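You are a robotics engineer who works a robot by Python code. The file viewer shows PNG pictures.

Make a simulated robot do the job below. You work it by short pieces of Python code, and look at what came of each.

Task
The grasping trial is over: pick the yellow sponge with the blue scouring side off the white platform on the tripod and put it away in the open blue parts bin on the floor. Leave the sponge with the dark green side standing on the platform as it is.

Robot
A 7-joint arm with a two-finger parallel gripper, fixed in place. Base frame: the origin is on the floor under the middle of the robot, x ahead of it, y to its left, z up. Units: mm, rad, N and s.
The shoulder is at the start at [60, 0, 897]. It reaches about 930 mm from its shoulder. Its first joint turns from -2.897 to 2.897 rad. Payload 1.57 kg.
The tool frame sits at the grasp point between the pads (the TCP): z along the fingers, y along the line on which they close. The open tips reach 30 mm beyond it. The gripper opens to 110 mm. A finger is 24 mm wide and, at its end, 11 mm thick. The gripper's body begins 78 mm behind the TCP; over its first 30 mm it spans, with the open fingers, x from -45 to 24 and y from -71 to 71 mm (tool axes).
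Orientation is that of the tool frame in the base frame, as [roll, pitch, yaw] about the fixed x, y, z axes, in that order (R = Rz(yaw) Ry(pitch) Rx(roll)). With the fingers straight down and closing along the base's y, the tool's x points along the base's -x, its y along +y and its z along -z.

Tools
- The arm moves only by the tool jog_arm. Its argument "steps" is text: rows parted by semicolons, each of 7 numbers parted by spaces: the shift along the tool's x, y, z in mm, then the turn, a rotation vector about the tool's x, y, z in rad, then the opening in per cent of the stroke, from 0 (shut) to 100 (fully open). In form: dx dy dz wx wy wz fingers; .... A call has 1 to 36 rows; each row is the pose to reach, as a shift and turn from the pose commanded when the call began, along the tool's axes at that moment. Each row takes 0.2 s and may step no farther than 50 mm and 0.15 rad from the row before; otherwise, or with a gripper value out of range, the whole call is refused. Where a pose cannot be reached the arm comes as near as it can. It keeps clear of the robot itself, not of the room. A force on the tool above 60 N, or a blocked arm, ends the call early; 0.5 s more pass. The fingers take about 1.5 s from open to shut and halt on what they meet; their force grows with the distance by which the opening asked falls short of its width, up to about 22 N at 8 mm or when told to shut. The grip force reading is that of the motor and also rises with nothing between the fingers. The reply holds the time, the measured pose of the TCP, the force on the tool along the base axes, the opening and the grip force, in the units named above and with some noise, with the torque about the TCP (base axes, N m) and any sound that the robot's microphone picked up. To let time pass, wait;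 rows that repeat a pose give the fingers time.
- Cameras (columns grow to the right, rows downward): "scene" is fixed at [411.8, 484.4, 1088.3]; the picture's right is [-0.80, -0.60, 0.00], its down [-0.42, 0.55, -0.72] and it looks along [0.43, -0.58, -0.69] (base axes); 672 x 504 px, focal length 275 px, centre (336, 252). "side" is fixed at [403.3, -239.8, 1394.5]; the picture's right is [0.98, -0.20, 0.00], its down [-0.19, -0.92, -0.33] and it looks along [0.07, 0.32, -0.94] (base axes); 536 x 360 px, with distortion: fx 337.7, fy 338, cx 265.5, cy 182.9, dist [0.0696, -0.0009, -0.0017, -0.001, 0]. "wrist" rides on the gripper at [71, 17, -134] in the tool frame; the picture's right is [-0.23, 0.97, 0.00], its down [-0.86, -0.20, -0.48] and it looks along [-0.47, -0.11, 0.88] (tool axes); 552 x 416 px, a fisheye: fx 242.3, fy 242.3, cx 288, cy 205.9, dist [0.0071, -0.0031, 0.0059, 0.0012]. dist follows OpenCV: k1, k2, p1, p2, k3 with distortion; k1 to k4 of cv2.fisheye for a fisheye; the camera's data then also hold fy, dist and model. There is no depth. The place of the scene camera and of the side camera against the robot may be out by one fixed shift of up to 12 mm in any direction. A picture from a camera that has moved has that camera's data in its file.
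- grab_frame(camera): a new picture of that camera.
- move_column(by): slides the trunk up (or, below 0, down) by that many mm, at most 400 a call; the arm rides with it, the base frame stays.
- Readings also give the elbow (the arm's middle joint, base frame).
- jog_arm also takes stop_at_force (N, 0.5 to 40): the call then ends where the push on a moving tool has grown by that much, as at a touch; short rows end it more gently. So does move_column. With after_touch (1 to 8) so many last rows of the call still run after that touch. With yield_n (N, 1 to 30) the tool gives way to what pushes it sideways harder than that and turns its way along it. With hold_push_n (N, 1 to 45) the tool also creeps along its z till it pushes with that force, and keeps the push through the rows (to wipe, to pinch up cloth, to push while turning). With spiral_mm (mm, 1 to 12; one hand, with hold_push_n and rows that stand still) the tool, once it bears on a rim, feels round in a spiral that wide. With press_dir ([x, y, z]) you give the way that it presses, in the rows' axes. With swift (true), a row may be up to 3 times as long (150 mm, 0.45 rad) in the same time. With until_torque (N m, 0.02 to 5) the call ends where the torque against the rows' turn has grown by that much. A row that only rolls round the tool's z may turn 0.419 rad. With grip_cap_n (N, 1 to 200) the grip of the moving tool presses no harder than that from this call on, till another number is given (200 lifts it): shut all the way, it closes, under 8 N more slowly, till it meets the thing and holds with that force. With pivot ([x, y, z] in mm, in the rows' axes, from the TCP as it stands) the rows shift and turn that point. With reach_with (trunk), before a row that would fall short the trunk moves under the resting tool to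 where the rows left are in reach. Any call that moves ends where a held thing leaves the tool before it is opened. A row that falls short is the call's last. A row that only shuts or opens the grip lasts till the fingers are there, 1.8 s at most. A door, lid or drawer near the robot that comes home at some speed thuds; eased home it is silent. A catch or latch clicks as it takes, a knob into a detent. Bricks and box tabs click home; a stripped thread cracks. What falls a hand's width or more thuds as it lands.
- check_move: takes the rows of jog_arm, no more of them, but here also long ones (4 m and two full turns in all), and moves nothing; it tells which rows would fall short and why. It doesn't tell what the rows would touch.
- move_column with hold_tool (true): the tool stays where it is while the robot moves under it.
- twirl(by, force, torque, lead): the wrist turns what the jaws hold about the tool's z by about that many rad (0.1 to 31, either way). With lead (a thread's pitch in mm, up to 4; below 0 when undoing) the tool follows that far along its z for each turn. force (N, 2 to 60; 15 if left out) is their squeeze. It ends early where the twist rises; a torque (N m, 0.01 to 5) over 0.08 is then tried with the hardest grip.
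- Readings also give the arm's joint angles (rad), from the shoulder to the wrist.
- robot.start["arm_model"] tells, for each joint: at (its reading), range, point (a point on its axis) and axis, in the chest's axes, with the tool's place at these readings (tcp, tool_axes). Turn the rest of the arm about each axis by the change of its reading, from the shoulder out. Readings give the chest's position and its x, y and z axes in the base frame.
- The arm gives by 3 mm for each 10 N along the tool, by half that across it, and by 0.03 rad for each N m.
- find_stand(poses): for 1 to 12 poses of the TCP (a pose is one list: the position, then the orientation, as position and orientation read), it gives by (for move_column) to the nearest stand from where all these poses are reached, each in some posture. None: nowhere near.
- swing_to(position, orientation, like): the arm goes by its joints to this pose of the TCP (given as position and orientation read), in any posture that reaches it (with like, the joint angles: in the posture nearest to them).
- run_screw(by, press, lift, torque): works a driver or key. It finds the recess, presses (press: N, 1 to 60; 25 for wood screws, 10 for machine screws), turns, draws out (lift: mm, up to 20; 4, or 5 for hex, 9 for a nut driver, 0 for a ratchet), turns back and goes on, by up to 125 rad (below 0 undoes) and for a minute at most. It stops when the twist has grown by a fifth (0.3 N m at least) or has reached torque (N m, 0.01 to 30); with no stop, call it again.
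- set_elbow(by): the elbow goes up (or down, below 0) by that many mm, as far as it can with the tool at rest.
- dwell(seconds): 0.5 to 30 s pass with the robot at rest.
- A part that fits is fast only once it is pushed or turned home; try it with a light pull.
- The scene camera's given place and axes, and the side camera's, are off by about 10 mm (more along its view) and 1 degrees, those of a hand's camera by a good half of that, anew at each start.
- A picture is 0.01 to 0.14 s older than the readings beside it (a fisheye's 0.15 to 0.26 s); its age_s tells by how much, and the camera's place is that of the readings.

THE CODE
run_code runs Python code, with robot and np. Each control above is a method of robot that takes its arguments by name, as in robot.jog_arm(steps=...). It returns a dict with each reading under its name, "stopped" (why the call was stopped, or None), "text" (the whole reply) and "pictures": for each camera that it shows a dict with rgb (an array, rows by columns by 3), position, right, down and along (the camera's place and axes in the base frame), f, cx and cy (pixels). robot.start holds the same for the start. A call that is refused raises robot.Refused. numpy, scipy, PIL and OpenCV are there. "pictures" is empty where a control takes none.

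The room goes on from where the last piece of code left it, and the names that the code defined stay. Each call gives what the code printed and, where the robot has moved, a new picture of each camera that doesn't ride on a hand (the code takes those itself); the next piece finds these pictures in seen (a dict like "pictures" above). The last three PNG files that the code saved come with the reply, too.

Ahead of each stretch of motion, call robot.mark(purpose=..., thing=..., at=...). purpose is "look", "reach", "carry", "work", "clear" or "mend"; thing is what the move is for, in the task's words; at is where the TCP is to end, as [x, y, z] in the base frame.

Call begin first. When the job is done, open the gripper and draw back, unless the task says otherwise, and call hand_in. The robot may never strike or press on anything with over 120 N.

Request:
begin()

```text
The code runs in /workdir/runs/start0.
t: 0.0
position: [529.6, 165.8, 908.0]
orientation: [3.141, 0.0, 3.141]
force: [0.4, -0.5, -0.2]
moment: [0.02, -0.02, 0.0]
finger_gap: 110.2
grasp_force: 0.0
joint angles: [-0.34, 0.168, 0.286, 1.283, -0.002, 1.405, 0.342]
elbow: [180.7, 43.5, 1175.1]
trunk travel left (down, up): [-304.0, 286.0]
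chest position: [-0.6, 0.5, 896.9]
chest axes: [[1.0, 0.0004, 0.0], [-0.0004, 1.0, -0.0001], [0.0, 0.0001, 1.0]]
at 0 s; pictures: scene, side
```

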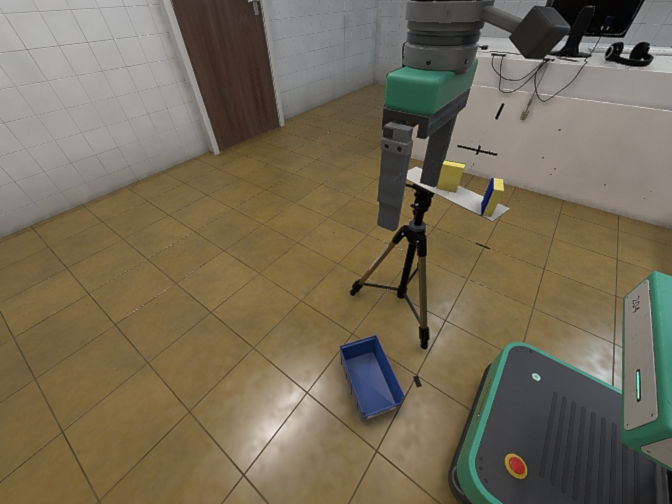

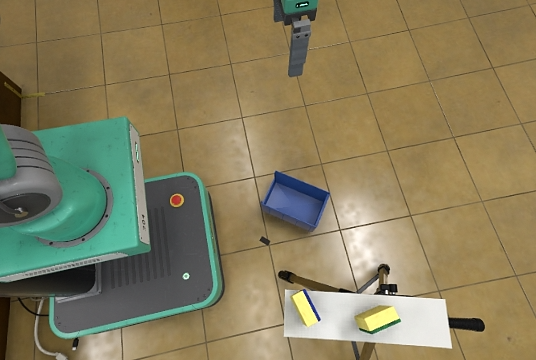

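```python
from PIL import Image
import cv2
S=robot.start
print(S.keys())
print(S['arm_model'])
for k,p in S['pictures'].items():
    print(k,{a:b for a,b in p.items() if a!='rgb'})
def crop(p,box,s,name):
    im=Image.fromarray(p['rgb'].astype(np.uint8)).crop(box)
    im=im.resize((im.width*s,im.height*s),Image.BICUBIC); im.save(name)
sc=S['pictures']['scene']; sd=S['pictures']['side']
crop(sc,(400,140,530,240),8,'a.png')
crop(sd,(270,270,470,360),6,'b.png')
w=robot.grab_frame(camera='wrist')
print(w.keys()); 
wp=w['pictures']['wrist']; print({a:b for a,b in wp.items() if a!='rgb'})
crop(wp,(0,0,552,416),2,'c.png')
```

```text
dict_keys(['stopped', 'text', 't', 'position', 'orientation', 'force', 'moment', 'finger_gap', 'grasp_force', 'joint angles', 'elbow', 'trunk travel left (down, up)', 'chest position', 'chest axes', 'pictures', 'arm_model'])
{'at': [-0.33982, 0.16703, 0.28606, 1.28317, -0.00157, 1.40516, 0.34156], 'range': [[-2.86234, 2.86234], [-1.46608, 2.05949], [-0.45379, 1.65806], [0.03491, 2.56563], [-1.46608, 1.46608], [-2.00713, 2.00713], [-3.00197, 3.00197]], 'point': [[60.0, -0.1, -164.0], [60.0, -0.1, 0.1], [84.5, 8.6, 154.3], [180.5, 42.5, 278.7], [458.7, 140.8, 267.0], [530.5, 166.4, 254.3], [530.5, 166.4, 184.3]], 'axis': [[0.0, 0.0001, -1.0], [-0.3333, 0.9428, 0.0001], [-0.3333, 0.9428, 0.0001], [-0.3333, 0.9428, 0.0001], [-0.1553, -0.0548, -0.9863], [-0.3348, 0.9423, 0.0003], [0.0, 0.0004, -1.0]], 'slides': [False, False, False, False, False, False, False], 'tcp': [530.5, 166.5, 11.3], 'tool_axes': [[-1.0, 0.0002, 0.0], [0.0002, 1.0, 0.0004], [0.0, 0.0004, -1.0]]}
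scene {'position': array([ 411.8,  484.4, 1088.3]), 'right': array([-0.799 , -0.6013,  0.    ]), 'down': array([-0.4157,  0.5524, -0.7225]), 'along': array([ 0.4345, -0.5773, -0.6913]), 'f': 275.4, 'cx': 336.0, 'cy': 252.0, 'age_s': 0.07}
wrist {'position': array([ 458.7,  184.6, 1042.3]), 'right': array([ 0.2275,  0.9738, -0.0014]), 'down': array([ 0.8552, -0.1991,  0.4785]), 'along': array([ 0.4658, -0.1101, -0.878 ]), 'f': 242.3, 'cx': 288.0, 'cy': 205.9, 'fy': 242.3, 'dist': array([ 0.0071, -0.0031,  0.0059,  0.0012]), 'model': 'fisheye', 'age_s': 0.254}
side {'position': array([ 403.3, -239.8, 1394.5]), 'right': array([ 0.9794, -0.2019,  0.    ]), 'down': array([-0.1906, -0.9244, -0.3304]), 'along': array([ 0.0667,  0.3236, -0.9438]), 'f': 337.7, 'cx': 265.5, 'cy': 182.9, 'fy': 338.0, 'dist': array([ 0.0696, -0.0009, -0.0017, -0.001 ,  0.    ]), 'model': 'radial', 'age_s': 0.104}
dict_keys(['stopped', 'text', 'taken', 'pictures'])
{'position': array([ 458.7,  184.6, 1042.3]), 'right': array([ 0.2275,  0.9738, -0.0014]), 'down': array([ 0.8552, -0.1991,  0.4785]), 'along': array([ 0.4658, -0.1101, -0.878 ]), 'f': 242.3, 'cx': 288.0, 'cy': 205.9, 'fy': 242.3, 'dist': array([ 0.0071, -0.0031,  0.0059,  0.0012]), 'model': 'fisheye', 'age_s': 0.254}
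at 0 s; pictures: a.png, b.png, c.png
```

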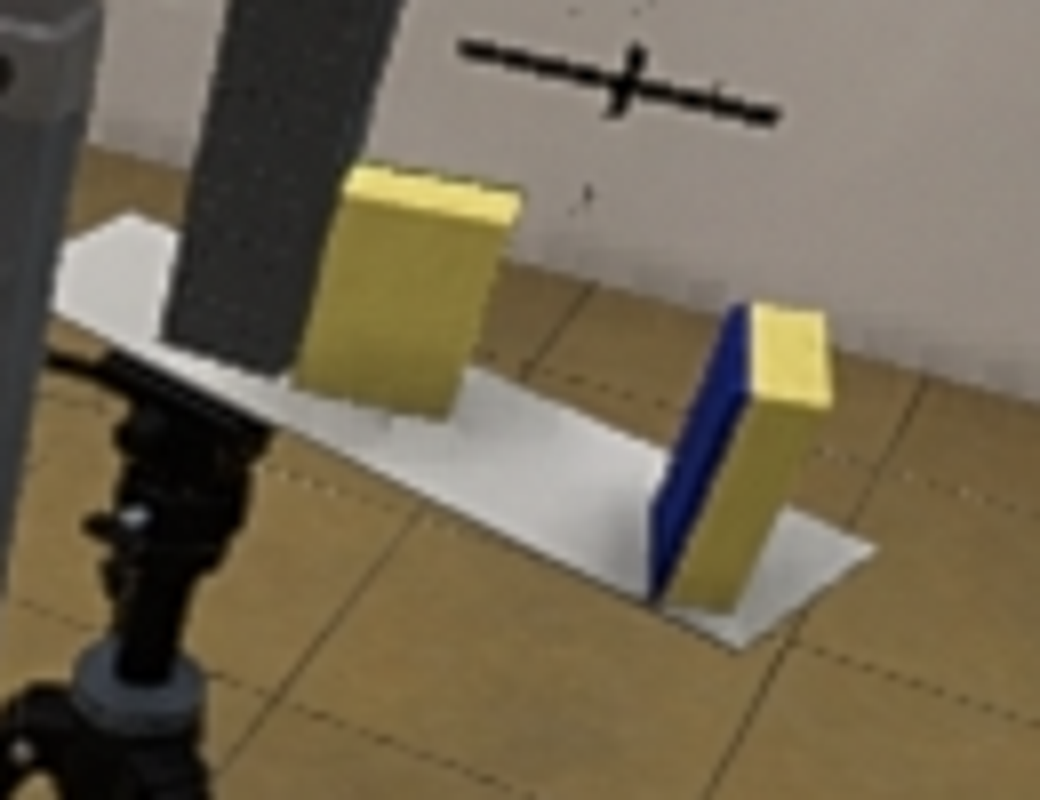

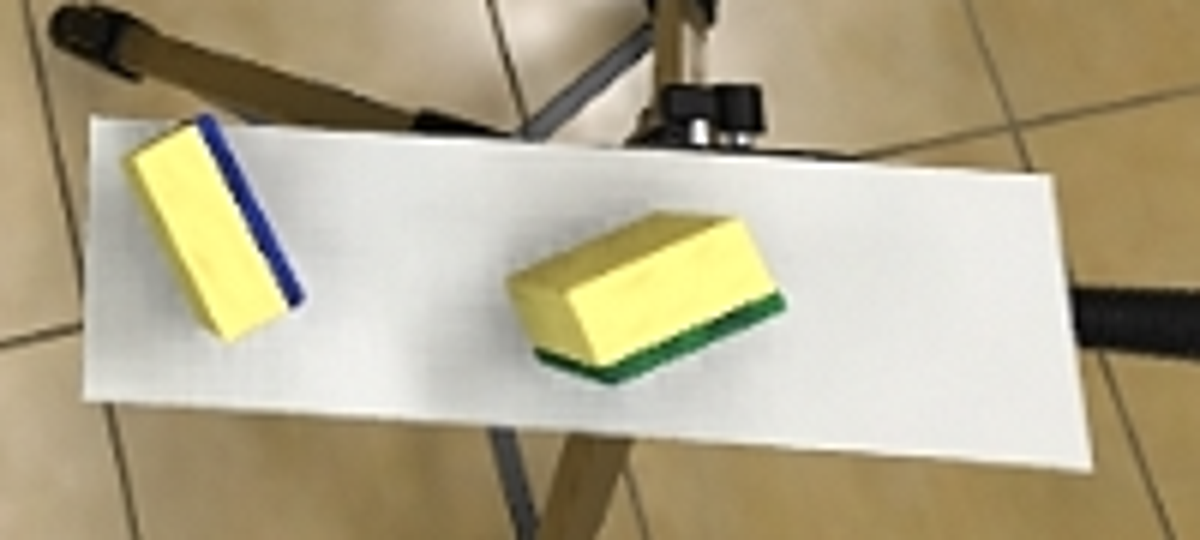

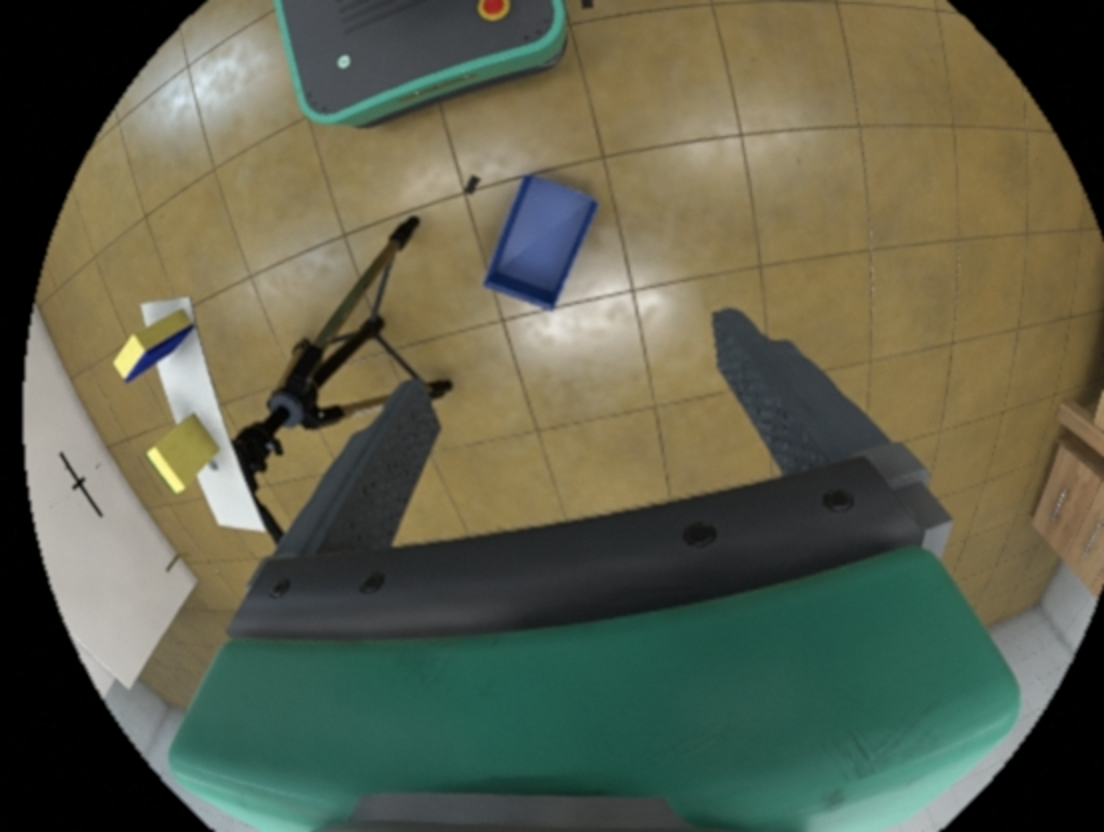

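```python
from scipy.spatial.transform import Rotation as Rot
def ray(p,u,v):
    K=np.array([[p['f'],0,p['cx']],[0,p.get('fy',p['f']),p['cy']],[0,0,1.]])
    pt=np.array([[[u,v]]],float)
    if p.get('model')=='fisheye': n=cv2.fisheye.undistortPoints(pt,K,np.array(p['dist'],float))[0,0]
    elif 'dist' in p: n=cv2.undistortPoints(pt,K,np.array(p['dist'],float))[0,0]
    else: n=[(u-p['cx'])/p['f'],(v-p['cy'])/p['f']]
    d=n[0]*p['right']+n[1]*p['down']+p['along']
    return np.array(p['position'],float),d/np.linalg.norm(d)
def proj(p,X):
    X=np.atleast_2d(X).astype(float)-p['position']
    c=np.stack([X@p['right'],X@p['down'],X@p['along']],1)
    K=np.array([[p['f'],0,p['cx']],[0,p.get('fy',p['f']),p['cy']],[0,0,1.]])
    if p.get('model')=='fisheye':
        r=np.hypot(c[:,0],c[:,1]); th=np.arctan2(r,c[:,2]); k=p['dist']
        td=th*(1+k[0]*th**2+k[1]*th**4+k[2]*th**6+k[3]*th**8)
        return np.stack([K[0,0]*td*c[:,0]/r+K[0,2],K[1,1]*td*c[:,1]/r+K[1,2]],1)
    return cv2.projectPoints(c,np.zeros(3),np.zeros(3),K,np.array(p.get('dist',np.zeros(5)),float))[0][:,0]
def tri(rs):
    A=np.zeros((3,3));b=np.zeros(3)
    for o,d in rs:
        M=np.eye(3)-np.outer(d,d);A+=M;b+=M@o
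    X=np.linalg.solve(A,b)
    return X,[round(float(np.linalg.norm(np.cross(X-o,d))),1) for o,d in rs]
def atz(r,z):
    o,d=r; return o+d*(z-o[2])/d[2]
def avg(cam,n=6):
    ps=[robot.grab_frame(camera=cam)['pictures'][cam] for _ in range(n)]
    p=dict(ps[-1]); p['rgb']=np.mean([q['rgb'].astype(float) for q in ps],0)
    for k in ('position','right','down','along'): p[k]=np.mean([q[k] for q in ps],0)
    return p
np.set_printoptions(precision=3,suppress=True)
sc=avg('scene');sd=avg('side');wp=avg('wrist')
crop(wp,(45,135,145,275),7,'a.png')
crop(sd,(250,160,340,250),10,'b.png')
crop(sc,(330,325,430,430),9,'c.png')
```

```text
at 0 s; pictures: a.png, b.png, c.png
```

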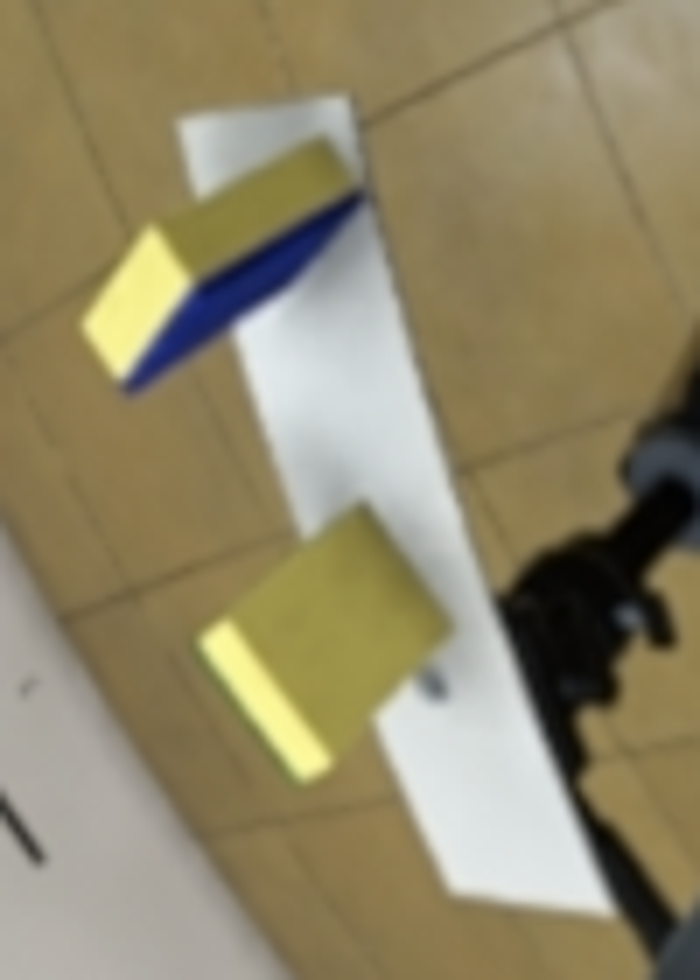

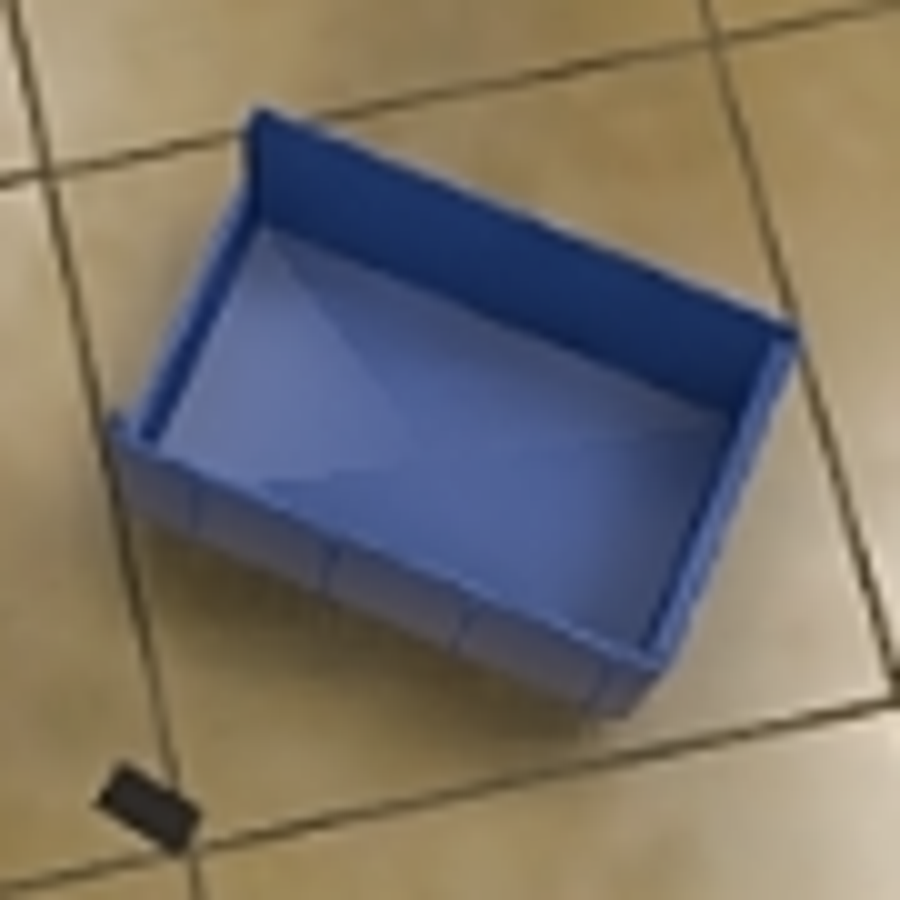

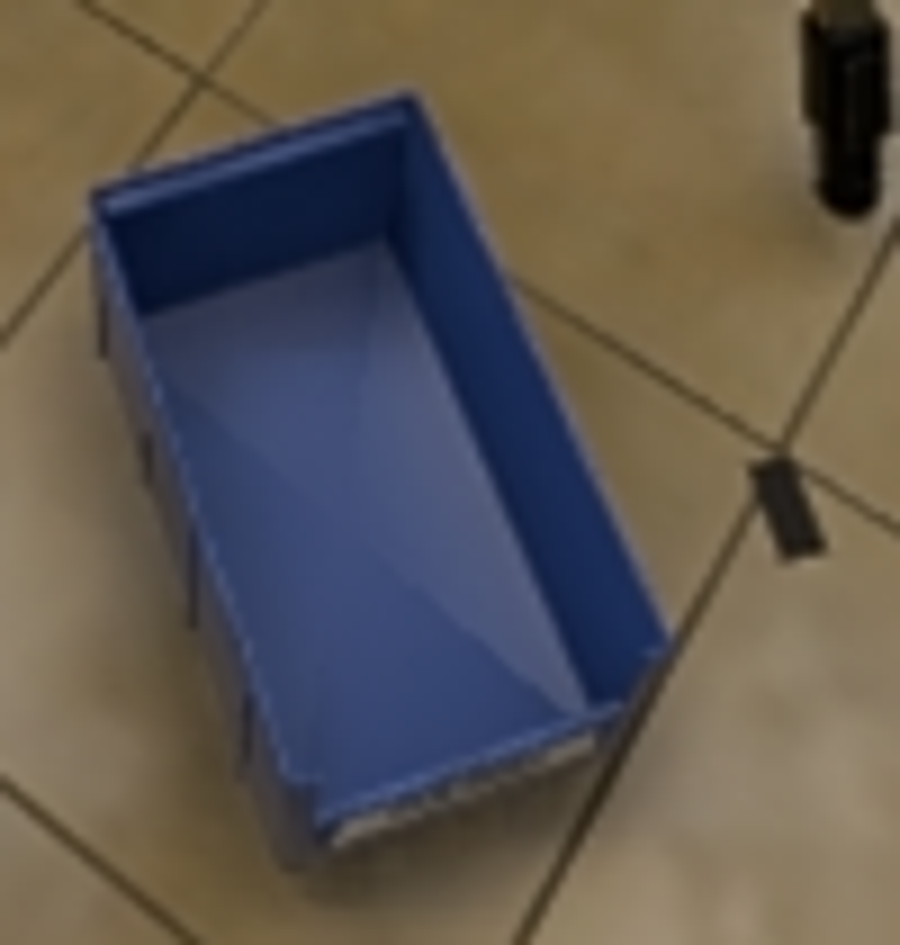

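```python
def px(x0,y0,s): return lambda X,Y:(x0+X/s-.5,y0+Y/s-.5)
a=px(400,140,8);b=px(270,270,6);c=px(45,135,7)
obs={
'plat_near_l':dict(sc=a(738,652),sd=b(91,117),wp=c(351,94)),
'plat_near_r':dict(sc=a(880,547),sd=b(83,399),wp=c(177,121)),
'plat_far_r':dict(sc=a(132,210),sd=b(1093,471),wp=c(450,892)),
'plat_far_l':dict(sd=b(1052,175),wp=c(616,917)),
'top_yel_l':dict(sc=a(833,405),sd=b(131,162),wp=c(154,225)),
'top_yel_r':dict(sc=a(823,311),sd=b(228,344),wp=c(81,325)),
'top_blu_r':dict(sc=a(733,303),sd=b(306,299),wp=c(130,397)),
'top_blu_l':dict(sd=b(210,113)),
'top_mid_l':dict(sc=a(752,398),sd=b(194,124),wp=c(192,280)),
'top_mid_r':dict(sc=a(752,303),sd=b(290,308),wp=c(120,383)),
'bot_yel_l':dict(sc=a(733,615),wp=c(324,135)),
'bot_blu_l':dict(sc=a(651,606),wp=c(368,197)),
'g_top_a':dict(sc=a(510,226),sd=b(567,292),wp=c(228,620)),
'g_top_b':dict(sc=a(342,191),sd=b(738,218),wp=c(333,763)),
}
cams=dict(sc=sc,sd=sd,wp=wp)
for k,o in obs.items():
    if len(o)>1: print(k,*tri([ray(cams[n],*uv) for n,uv in o.items()]))
crop(wp,(220,70,330,175),9,'a.png')
crop(sd,(150,130,470,360),4,'b.png')
crop(sc,(290,240,560,504),4,'c.png')
```

```text
plat_near_l [ 441.488 -223.233  648.45 ] [8.5, 6.4, 2.1]
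plat_near_r [ 419.333 -308.377  650.685] [9.3, 6.2, 3.2]
plat_far_r [ 731.998 -390.898  648.694] [5.3, 9.2, 4.2]
plat_far_l [ 757.361 -305.253  647.912] [7.1, 7.1]
top_yel_l [ 447.64  -240.038  728.221] [7.7, 4.7, 3.2]
top_yel_r [ 463.469 -295.163  729.938] [6.7, 5.5, 2.3]
top_blu_r [ 489.231 -288.169  728.639] [7.0, 5.9, 1.6]
top_mid_l [ 468.203 -233.303  727.524] [6.9, 5.9, 1.0]
top_mid_r [ 483.99  -289.491  729.303] [7.0, 5.7, 2.0]
bot_yel_l [ 445.472 -253.062  640.432] [5.2, 5.2]
bot_blu_l [ 469.807 -248.686  636.483] [5.2, 5.2]
g_top_a [ 565.913 -301.671  727.224] [6.3, 6.9, 1.6]
g_top_b [ 622.14  -291.847  727.587] [5.7, 7.4, 2.4]
at 0 s; pictures: a.png, b.png, c.png
```

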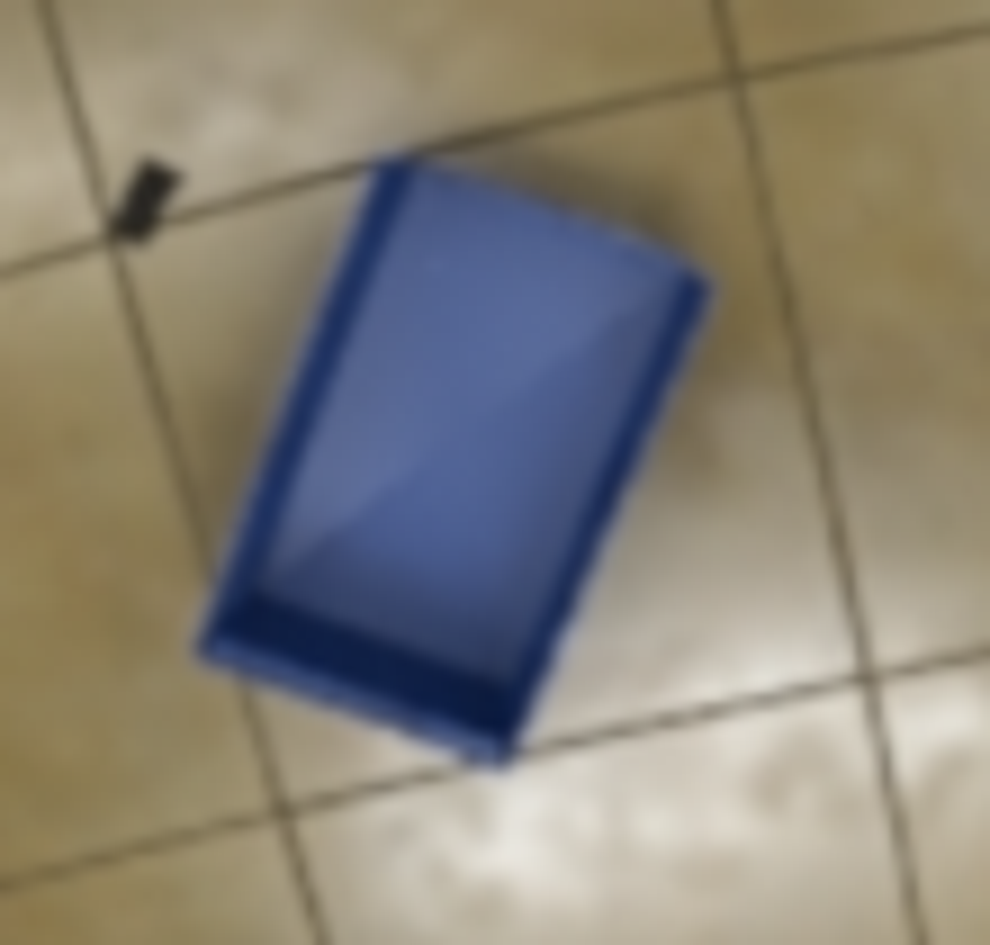

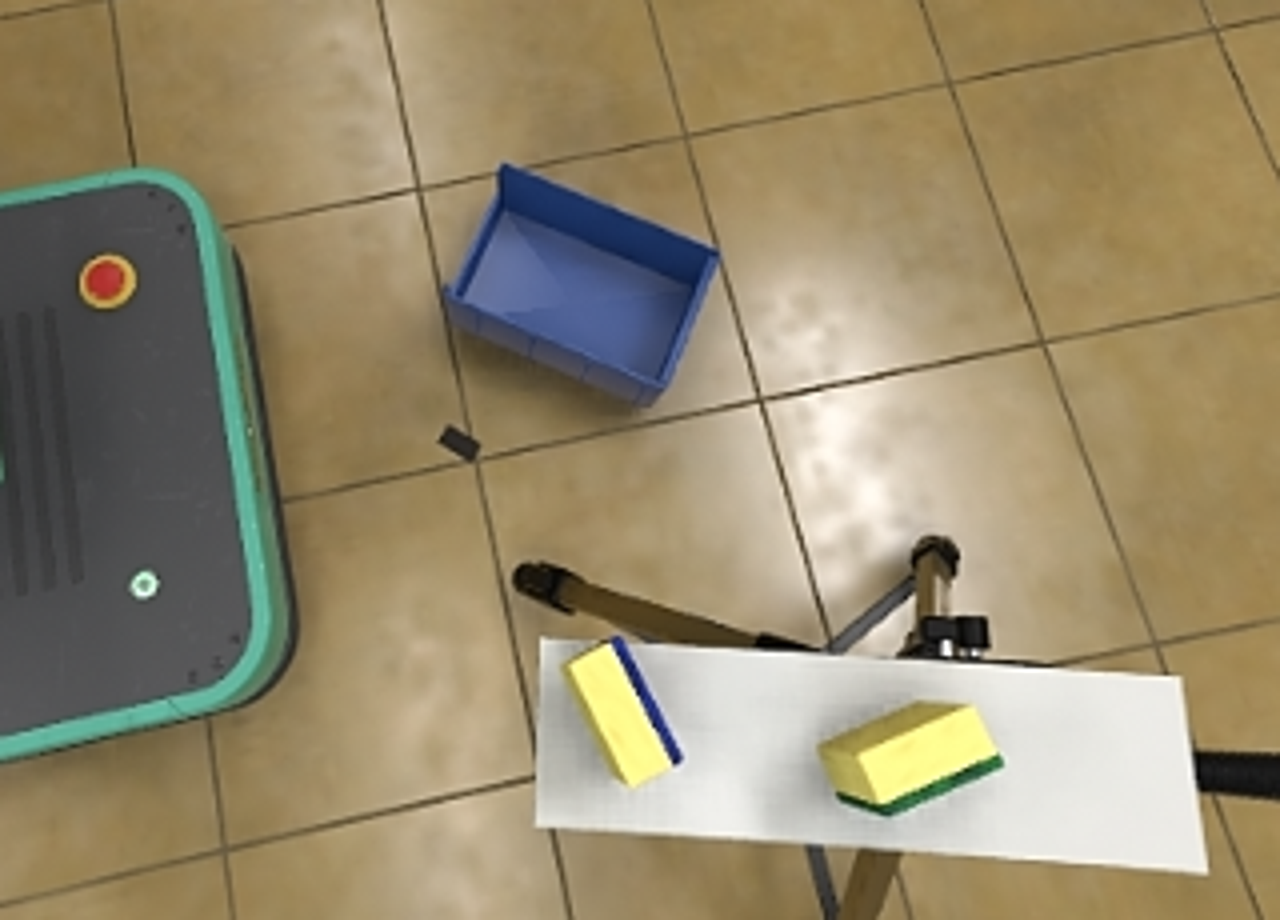

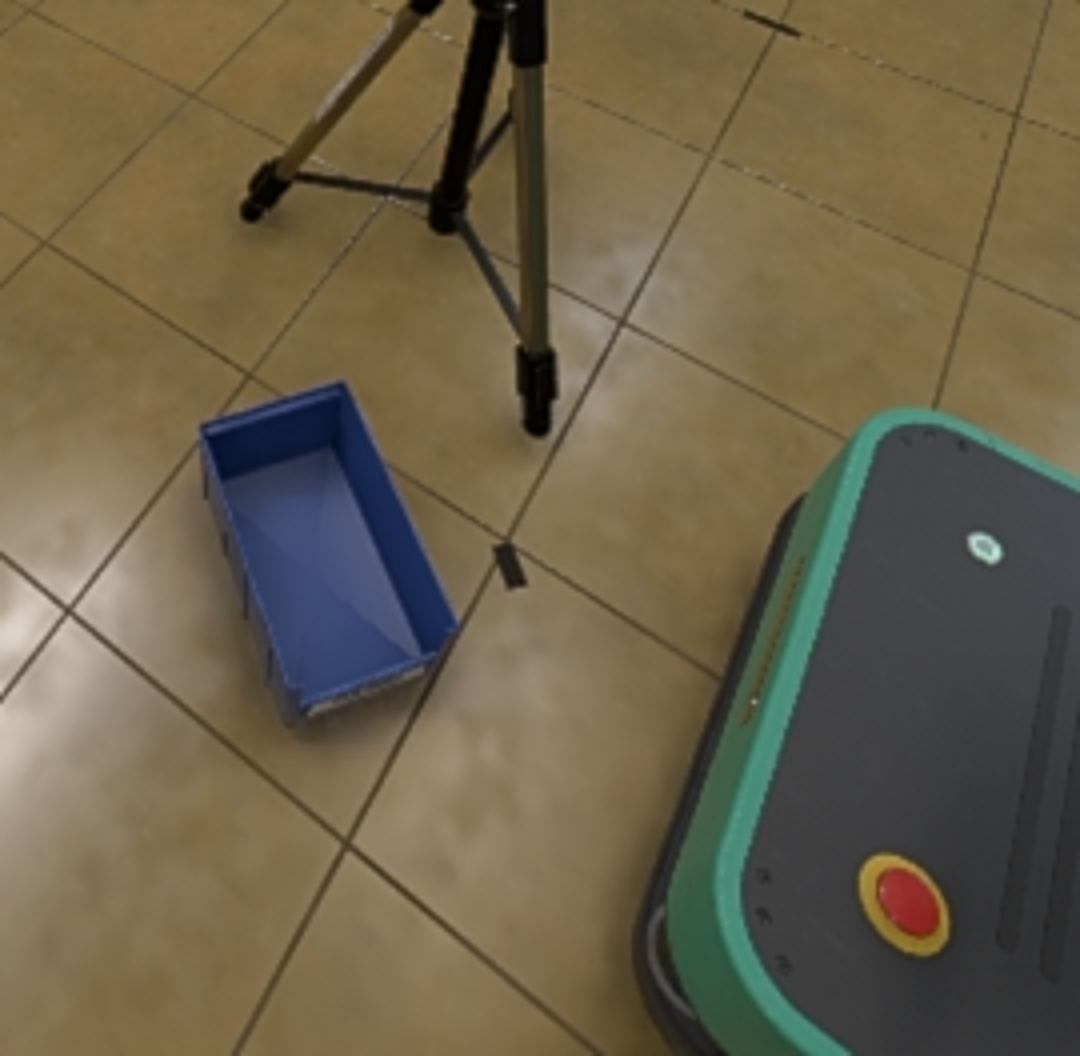

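```python
from scipy.optimize import least_squares
w9=px(220,70,9);d4=px(150,130,4);s4=px(290,240,4);d10=px(250,160,10);s9=px(330,325,9);w2=px(0,0,2)
obs.pop('top_blu_l')
obs.update({
'F00':dict(sc=s9(779,452),sd=d10(192,849),wp=w9(112,238)),
'F01':dict(sc=s4(346,845),sd=d10(48,175),wp=w9(737,77)),
'F10':dict(sc=s4(249,376),sd=d4(761,400),wp=w9(283,812)),
'F11':dict(sc=s4(69,610),sd=d10(716,42),wp=w9(868,679)),
'F21':dict(sd=d4(949,84),wp=w2(654,408)),
'F20':dict(sc=s4(45,243),sd=d4(1043,343),wp=w2(538,431)),
'F0-1':dict(sc=s4(622,322),wp=w2(345,236)),
'estop':dict(sc=s4(909,901),sd=d4(104,280),wp=w2(493,5)),
'led':dict(sc=s4(985,548),sd=d4(145,584),wp=w2(343.5,62)),
'bin_far_l':dict(sc=s9(90,192),sd=d10(803,330),wp=w9(509,773)),
'bin_far_r':dict(sc=s9(413,88),sd=d10(665,672),wp=w9(191,656)),
'bin_near_l':dict(sc=s9(291,780),sd=d10(254,103),wp=w9(717,283)),
'bin_near_r':dict(sc=s9(672,645),sd=d10(110,432),wp=w9(379,152)),
'binfloor_far_r':dict(sc=s9(385,238),wp=w9(256,591)),
'binfloor_far_l':dict(sd=d10(735,415),wp=w9(512,690)),
})
def adj(p,x):
    q=dict(p);R=Rot.from_rotvec(x[3:6]).as_matrix()
    q['position']=p['position']+x[:3]
    for k in('right','down','along'):q[k]=R@p[k]
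    return q
names=list(obs); X0=np.array([tri([ray(cams[n],*uv) for n,uv in obs[k].items()])[0] for k in names])
cn=['sc','sd','wp']; sig={'sc':(9,.012),'sd':(9,.012),'wp':(3.5,.006)}
def res(x):
    cs={n:adj(cams[n],x[6*i:6*i+6]) for i,n in enumerate(cn)}
    P=x[18:].reshape(-1,3);r=[]
    for i,n in enumerate(cn): r+=list(x[6*i:6*i+3]/sig[n][0])+list(x[6*i+3:6*i+6]/sig[n][1])
    for k,X in zip(names,P):
        for n,uv in obs[k].items(): r+=list((proj(cs[n],X)[0]-uv)/.5)
        if k[0]=='F': r.append(X[2]/.5)
    return np.array(r)
o=least_squares(res,np.r_[np.zeros(18),X0.ravel()],x_scale=np.r_[[1,1,1,.001,.001,.001]*3,np.ones(X0.size)],loss='soft_l1')
print(o.x[:18].reshape(3,6),o.cost,np.abs(o.fun).max())
P=dict(zip(names,o.x[18:].reshape(-1,3)))
for k in P: print(k,P[k])
cx_=o.x[:18].reshape(3,6).copy()
C={n:adj(cams[n],cx_[i]) for i,n in enumerate(cn)}
```

```text
[[  4.383 -10.947  -3.777   0.009  -0.01   -0.   ]
 [  4.02  -11.629  -5.145  -0.011   0.014   0.   ]
 [ -1.219   2.68    1.441  -0.001  -0.002  -0.   ]] 9.568844363366354 1.292129367893867
plat_near_l [ 442.23  -242.556  629.787]
plat_near_r [ 419.514 -329.557  632.491]
plat_far_r [ 739.492 -411.931  632.394]
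plat_far_l [ 762.447 -324.551  631.039]
top_yel_l [ 448.449 -259.052  712.992]
top_yel_r [ 464.716 -315.103  714.875]
top_blu_r [ 491.232 -307.83   713.791]
top_mid_l [ 469.672 -252.091  712.163]
top_mid_r [ 485.806 -309.224  714.405]
bot_yel_l [ 449.46  -261.617  630.512]
bot_blu_l [ 474.317 -259.001  625.272]
g_top_a [ 569.751 -321.244  712.693]
g_top_b [ 627.182 -310.888  713.304]
F00 [444.944 -54.849   0.031]
F01 [443.426 245.433  -0.025]
F10 [744.517 -53.472  -0.009]
F11 [743.264 244.864  -0.002]
F21 [1042.287  244.138    0.017]
F20 [1043.285  -53.097   -0.026]
F0-1 [ 446.309 -356.022    0.01 ]
estop [156.027 125.199 263.085]
led [ 156.992 -132.815  258.334]
bin_far_l [715.755  76.512 124.597]
bin_far_r [630.77  -43.427 125.908]
bin_near_l [527.623 211.422 129.014]
bin_near_r [442.651  91.185 124.964]
binfloor_far_r [628.891 -32.33   11.888]
binfloor_far_l [706.489  75.261  12.46 ]
at 0 s; pictures: none, as the robot has not moved
```

```python
def Rdown(ydeg):
    t=np.radians(ydeg); y=np.array([np.cos(t),np.sin(t),0]); z=np.array([0,0,-1.]); return np.stack([np.cross(y,z),y,z],1)
def rpy(R): return list(Rot.from_matrix(R).as_euler('xyz'))
cmd=dict(p=np.array(S['position'],float),R=Rdown(90),g=100.)
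def rows(poses,c=None):
    c=c or cmd; out=[]
    for p,R,g in poses:
        d=c['R'].T@(np.array(p)-c['p']); w=Rot.from_matrix(c['R'].T@R).as_rotvec()
        out.append(' '.join(f'{v:.2f}' for v in d)+' '+' '.join(f'{v:.4f}' for v in w)+f' {g:.1f}')
    return '; '.join(out)
G=[470,-283.4,695]+rpy(Rdown(16)); G2=[470,-283.4,790]+rpy(Rdown(16))
B=[579,84,65]+rpy(Rdown(54.7)); B2=[579,84,300]+rpy(Rdown(54.7))
for ps in ([G,G2],[B],[B,B2],[G,G2,B,B2]):
    print(robot.find_stand(poses=[[float(v) for v in q] for q in ps])['text'])
print(robot.check_move(steps=rows([((470,-283,790),Rdown(16),70),((470,-283,695),Rdown(16),70),((470,-283,760),Rdown(16),70),((579,84,700),Rdown(54.7),70),((579,84,500),Rdown(54.7),70),((579,84,400),Rdown(54.7),70),((579,84,350),Rdown(54.7),70),((579,84,300),Rdown(54.7),70),((579,84,250),Rdown(54.7),70),((579,84,200),Rdown(54.7),70)]))['text'])
```

```text
by: 0.0
by: -300.0
by: -300.0
by: None
would fall short: row 10 (row 10: joint 2 at its end (1 is at the shoulder); short by 12.0 mm and 0.0 rad; the last pose is in reach with the trunk moved by -100.0 mm; with reach_with the robot looks for a place from which the rows are in reach)
at 0 s; pictures: scene, side
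```

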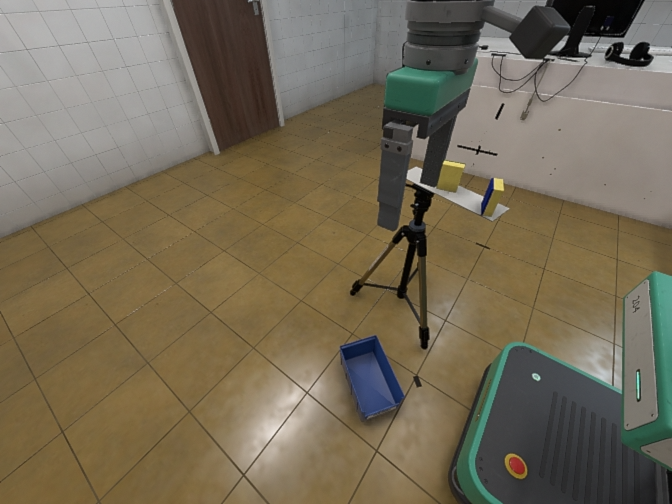

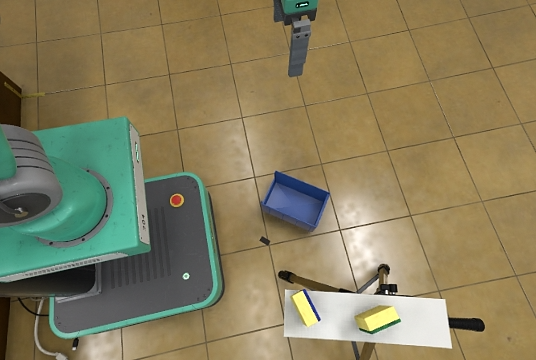

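```python
from math import comb
def bez(cp,s):
    cp=np.array(cp,float);n=len(cp)-1
    return sum(comb(n,i)*(1-s)**(n-i)*s**i*cp[i] for i in range(n+1))
def path(cps,R1,g1,n,rwin=(0,1)):
    cp=[cmd['p']]+list(cps)
    ss=np.linspace(0,1,400);pts=np.array([bez(cp,s) for s in ss]);L=np.r_[0,np.cumsum(np.linalg.norm(np.diff(pts,axis=0),axis=1))]
    w=Rot.from_matrix(cmd['R'].T@R1).as_rotvec();out=[]
    for i in range(1,n+1):
        t=i/n;e=t*t*(3-2*t)
        p=bez(cp,np.interp(e*L[-1],L,ss))
        tr=np.clip((t-rwin[0])/(rwin[1]-rwin[0]),0,1);er=tr*tr*(3-2*tr)
        out.append((p,cmd['R']@Rot.from_rotvec(w*er).as_matrix(),cmd['g']+(g1-cmd['g'])*e))
    return out
def go(ps,**kw):
    r=robot.jog_arm(steps=rows(ps),**kw)
    cmd['p'],cmd['R'],cmd['g']=np.array(ps[-1][0],float),ps[-1][1],ps[-1][2]
    print(r['text']);return r
ps=path([(505,-60,900),(470,-283.4,880),(470,-283.4,785)],Rdown(16),68,18,rwin=(0,.9))
ck=robot.check_move(steps=rows(ps));print(ck['text'])
if 'would fall short' not in ck['text'] or 'none' in ck['text'].lower():
    robot.mark(purpose='reach',thing='yellow sponge with the blue scouring side',at=[470,-283,695])
    r=go(ps)
    wp2=avg('wrist');sd2=avg('side');sc2=avg('scene')
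    crop(wp2,(0,0,552,416),2,'a.png')
    crop(sc2,(420,90,560,240),6,'b.png')
```

```text
every row is in reach
t: 4.0
position: [470.1, -282.2, 784.0]
orientation: [3.14, -0.004, 1.851]
force: [-0.3, -0.3, -0.1]
moment: [0.0, 0.0, -0.03]
finger_gap: 76.1
grasp_force: 0.1
joint angles: [0.606, 0.19, 0.422, 1.415, -0.007, 1.115, 0.693]
elbow: [182.7, -85.9, 1157.9]
joints allow a turn about the tool's z of: [2.269, -3.665]
trunk travel left (down, up): [-304.0, 286.0]
chest position: [-0.6, 0.3, 896.9]
chest axes: [[1.0, 0.0, 0.0], [0.0, 1.0, 0.0001], [0.0, -0.0001, 1.0]]
at 4 s; pictures: scene, side, a.png, b.png
```

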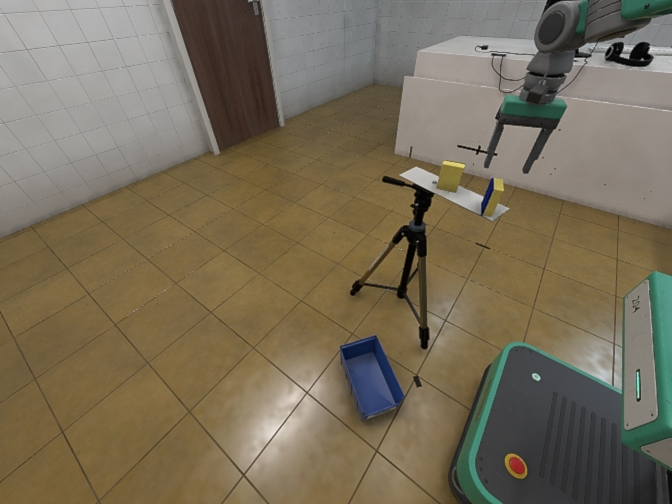

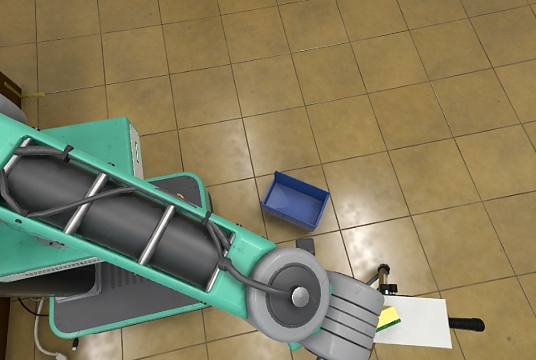

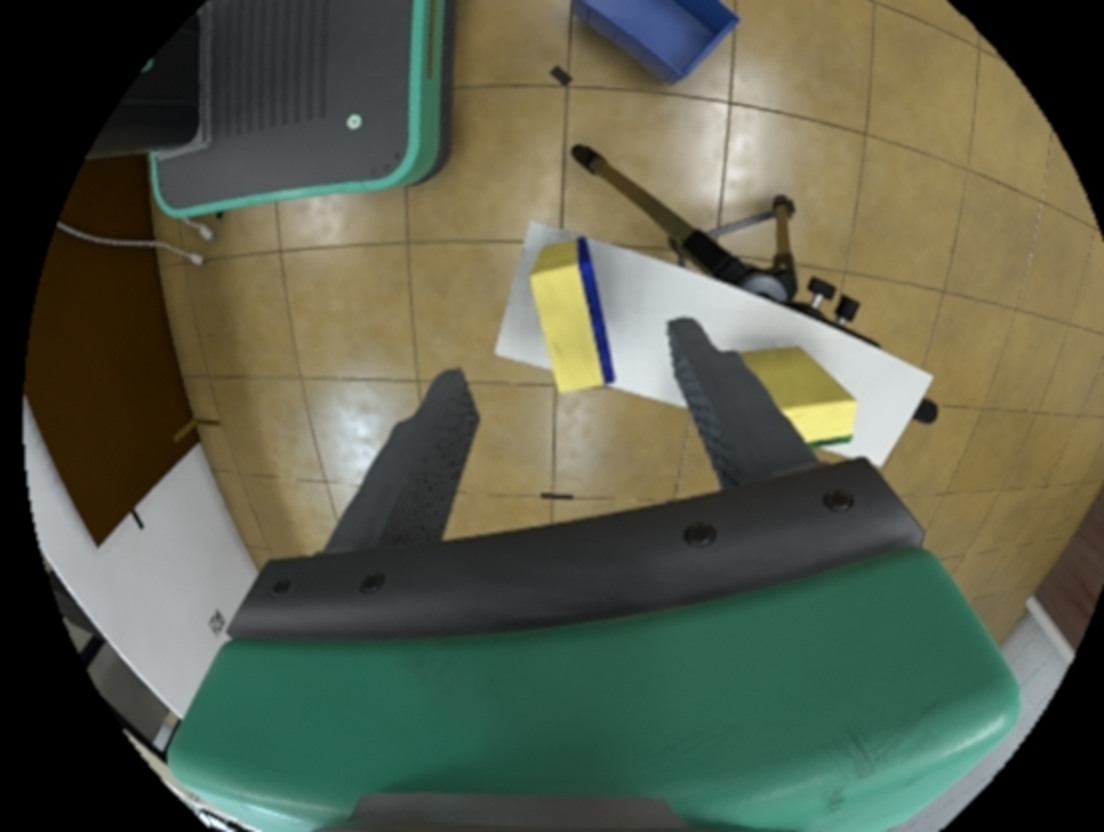

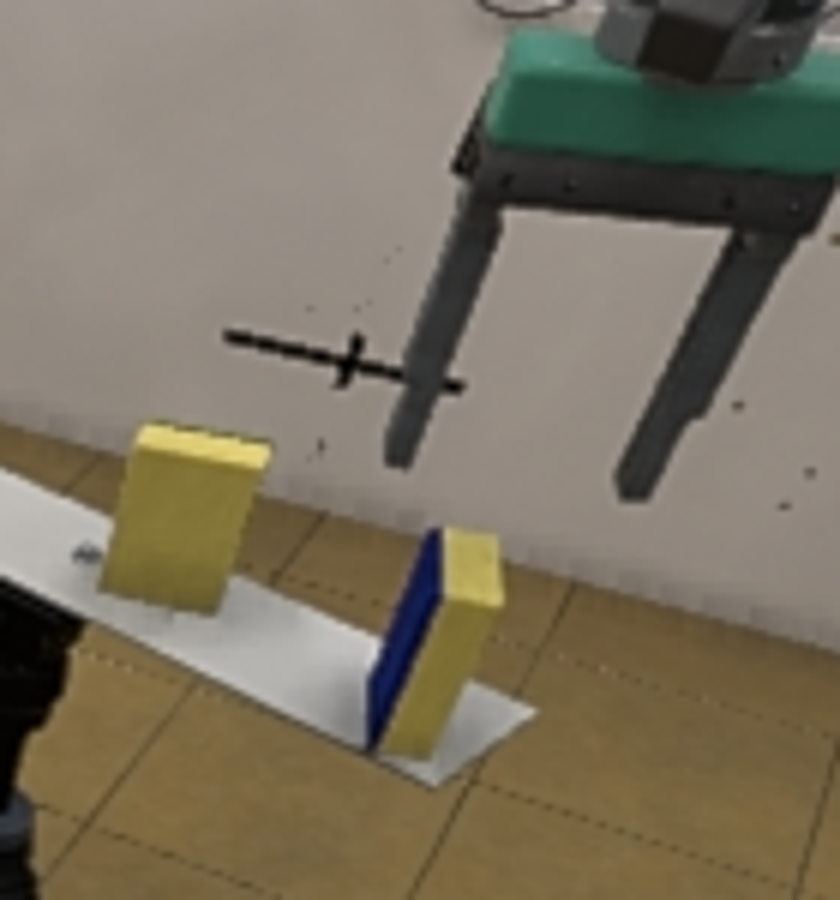

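```python
crop(wp2,(235,100,335,205),9,'a.png')
crop(wp2,(160,0,480,260),3,'b.png')
for k in P:
    uv=proj(wp2,P[k])[0]; print(k,uv,(uv+.5-[235,100])*9,(uv+.5-[160,0])*3)
```

```text
plat_near_l [265.802 111.468] [281.722 107.711] [318.907 335.904]
plat_near_r [246.697 179.562] [109.769 720.561] [261.59  540.187]
plat_far_r [442.18  236.765] [1869.118 1235.382] [848.039 711.794]
plat_far_l [468.928 190.974] [2109.853  823.268] [928.284 574.423]
top_yel_l [264.206 140.705] [267.355 370.844] [314.118 423.615]
top_yel_r [280.479 200.18 ] [413.814 906.117] [362.938 602.039]
top_blu_r [309.004 194.037] [670.539 850.833] [448.513 583.611]
top_mid_l [289.18  133.676] [492.12  307.587] [389.04  402.529]
top_mid_r [303.186 195.383] [618.172 862.946] [431.057 587.649]
bot_yel_l [271.383 127.43 ] [331.943 251.367] [335.648 383.789]
bot_blu_l [292.336 125.493] [520.526 233.935] [398.509 377.978]
g_top_a [382.913 209.361] [1335.714  988.749] [670.238 629.583]
g_top_b [431.2   203.374] [1770.297  934.868] [815.099 611.623]
F00 [283.952  44.443] [ 445.068 -495.517] [373.356 134.828]
F01 [287.771 -28.047] [  479.442 -1147.919] [384.814 -82.64 ]
F10 [365.475  52.845] [1178.773 -419.899] [617.924 160.034]
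F11 [368.932 -17.689] [ 1209.892 -1054.704] [628.297 -51.568]
F21 [437.632   2.651] [1828.185 -871.637] [834.395   9.454]
F20 [433.367  68.824] [1789.804 -276.088] [821.601 207.971]
F0-1 [280.508 123.53 ] [414.068 216.266] [363.023 372.089]
estop [179.599 -23.151] [ -494.112 -1103.86 ] [ 60.296 -67.953]
led [176.411  61.341] [-522.803 -343.435] [ 50.732 185.522]
bin_far_l [370.811  10.825] [1226.802 -798.073] [633.934  33.976]
bin_far_r [343.187  39.984] [ 978.179 -535.644] [551.06  121.452]
bin_near_l [314.337 -33.913] [  718.531 -1200.716] [ 464.51  -100.239]
bin_near_r [284.991  -3.708] [ 454.422 -928.876] [376.474  -9.625]
binfloor_far_r [335.998  42.368] [ 913.482 -514.191] [529.494 128.603]
binfloor_far_l [358.653  18.613] [1117.38  -727.983] [597.46   57.339]
at 4 s; pictures: a.png, b.png
```

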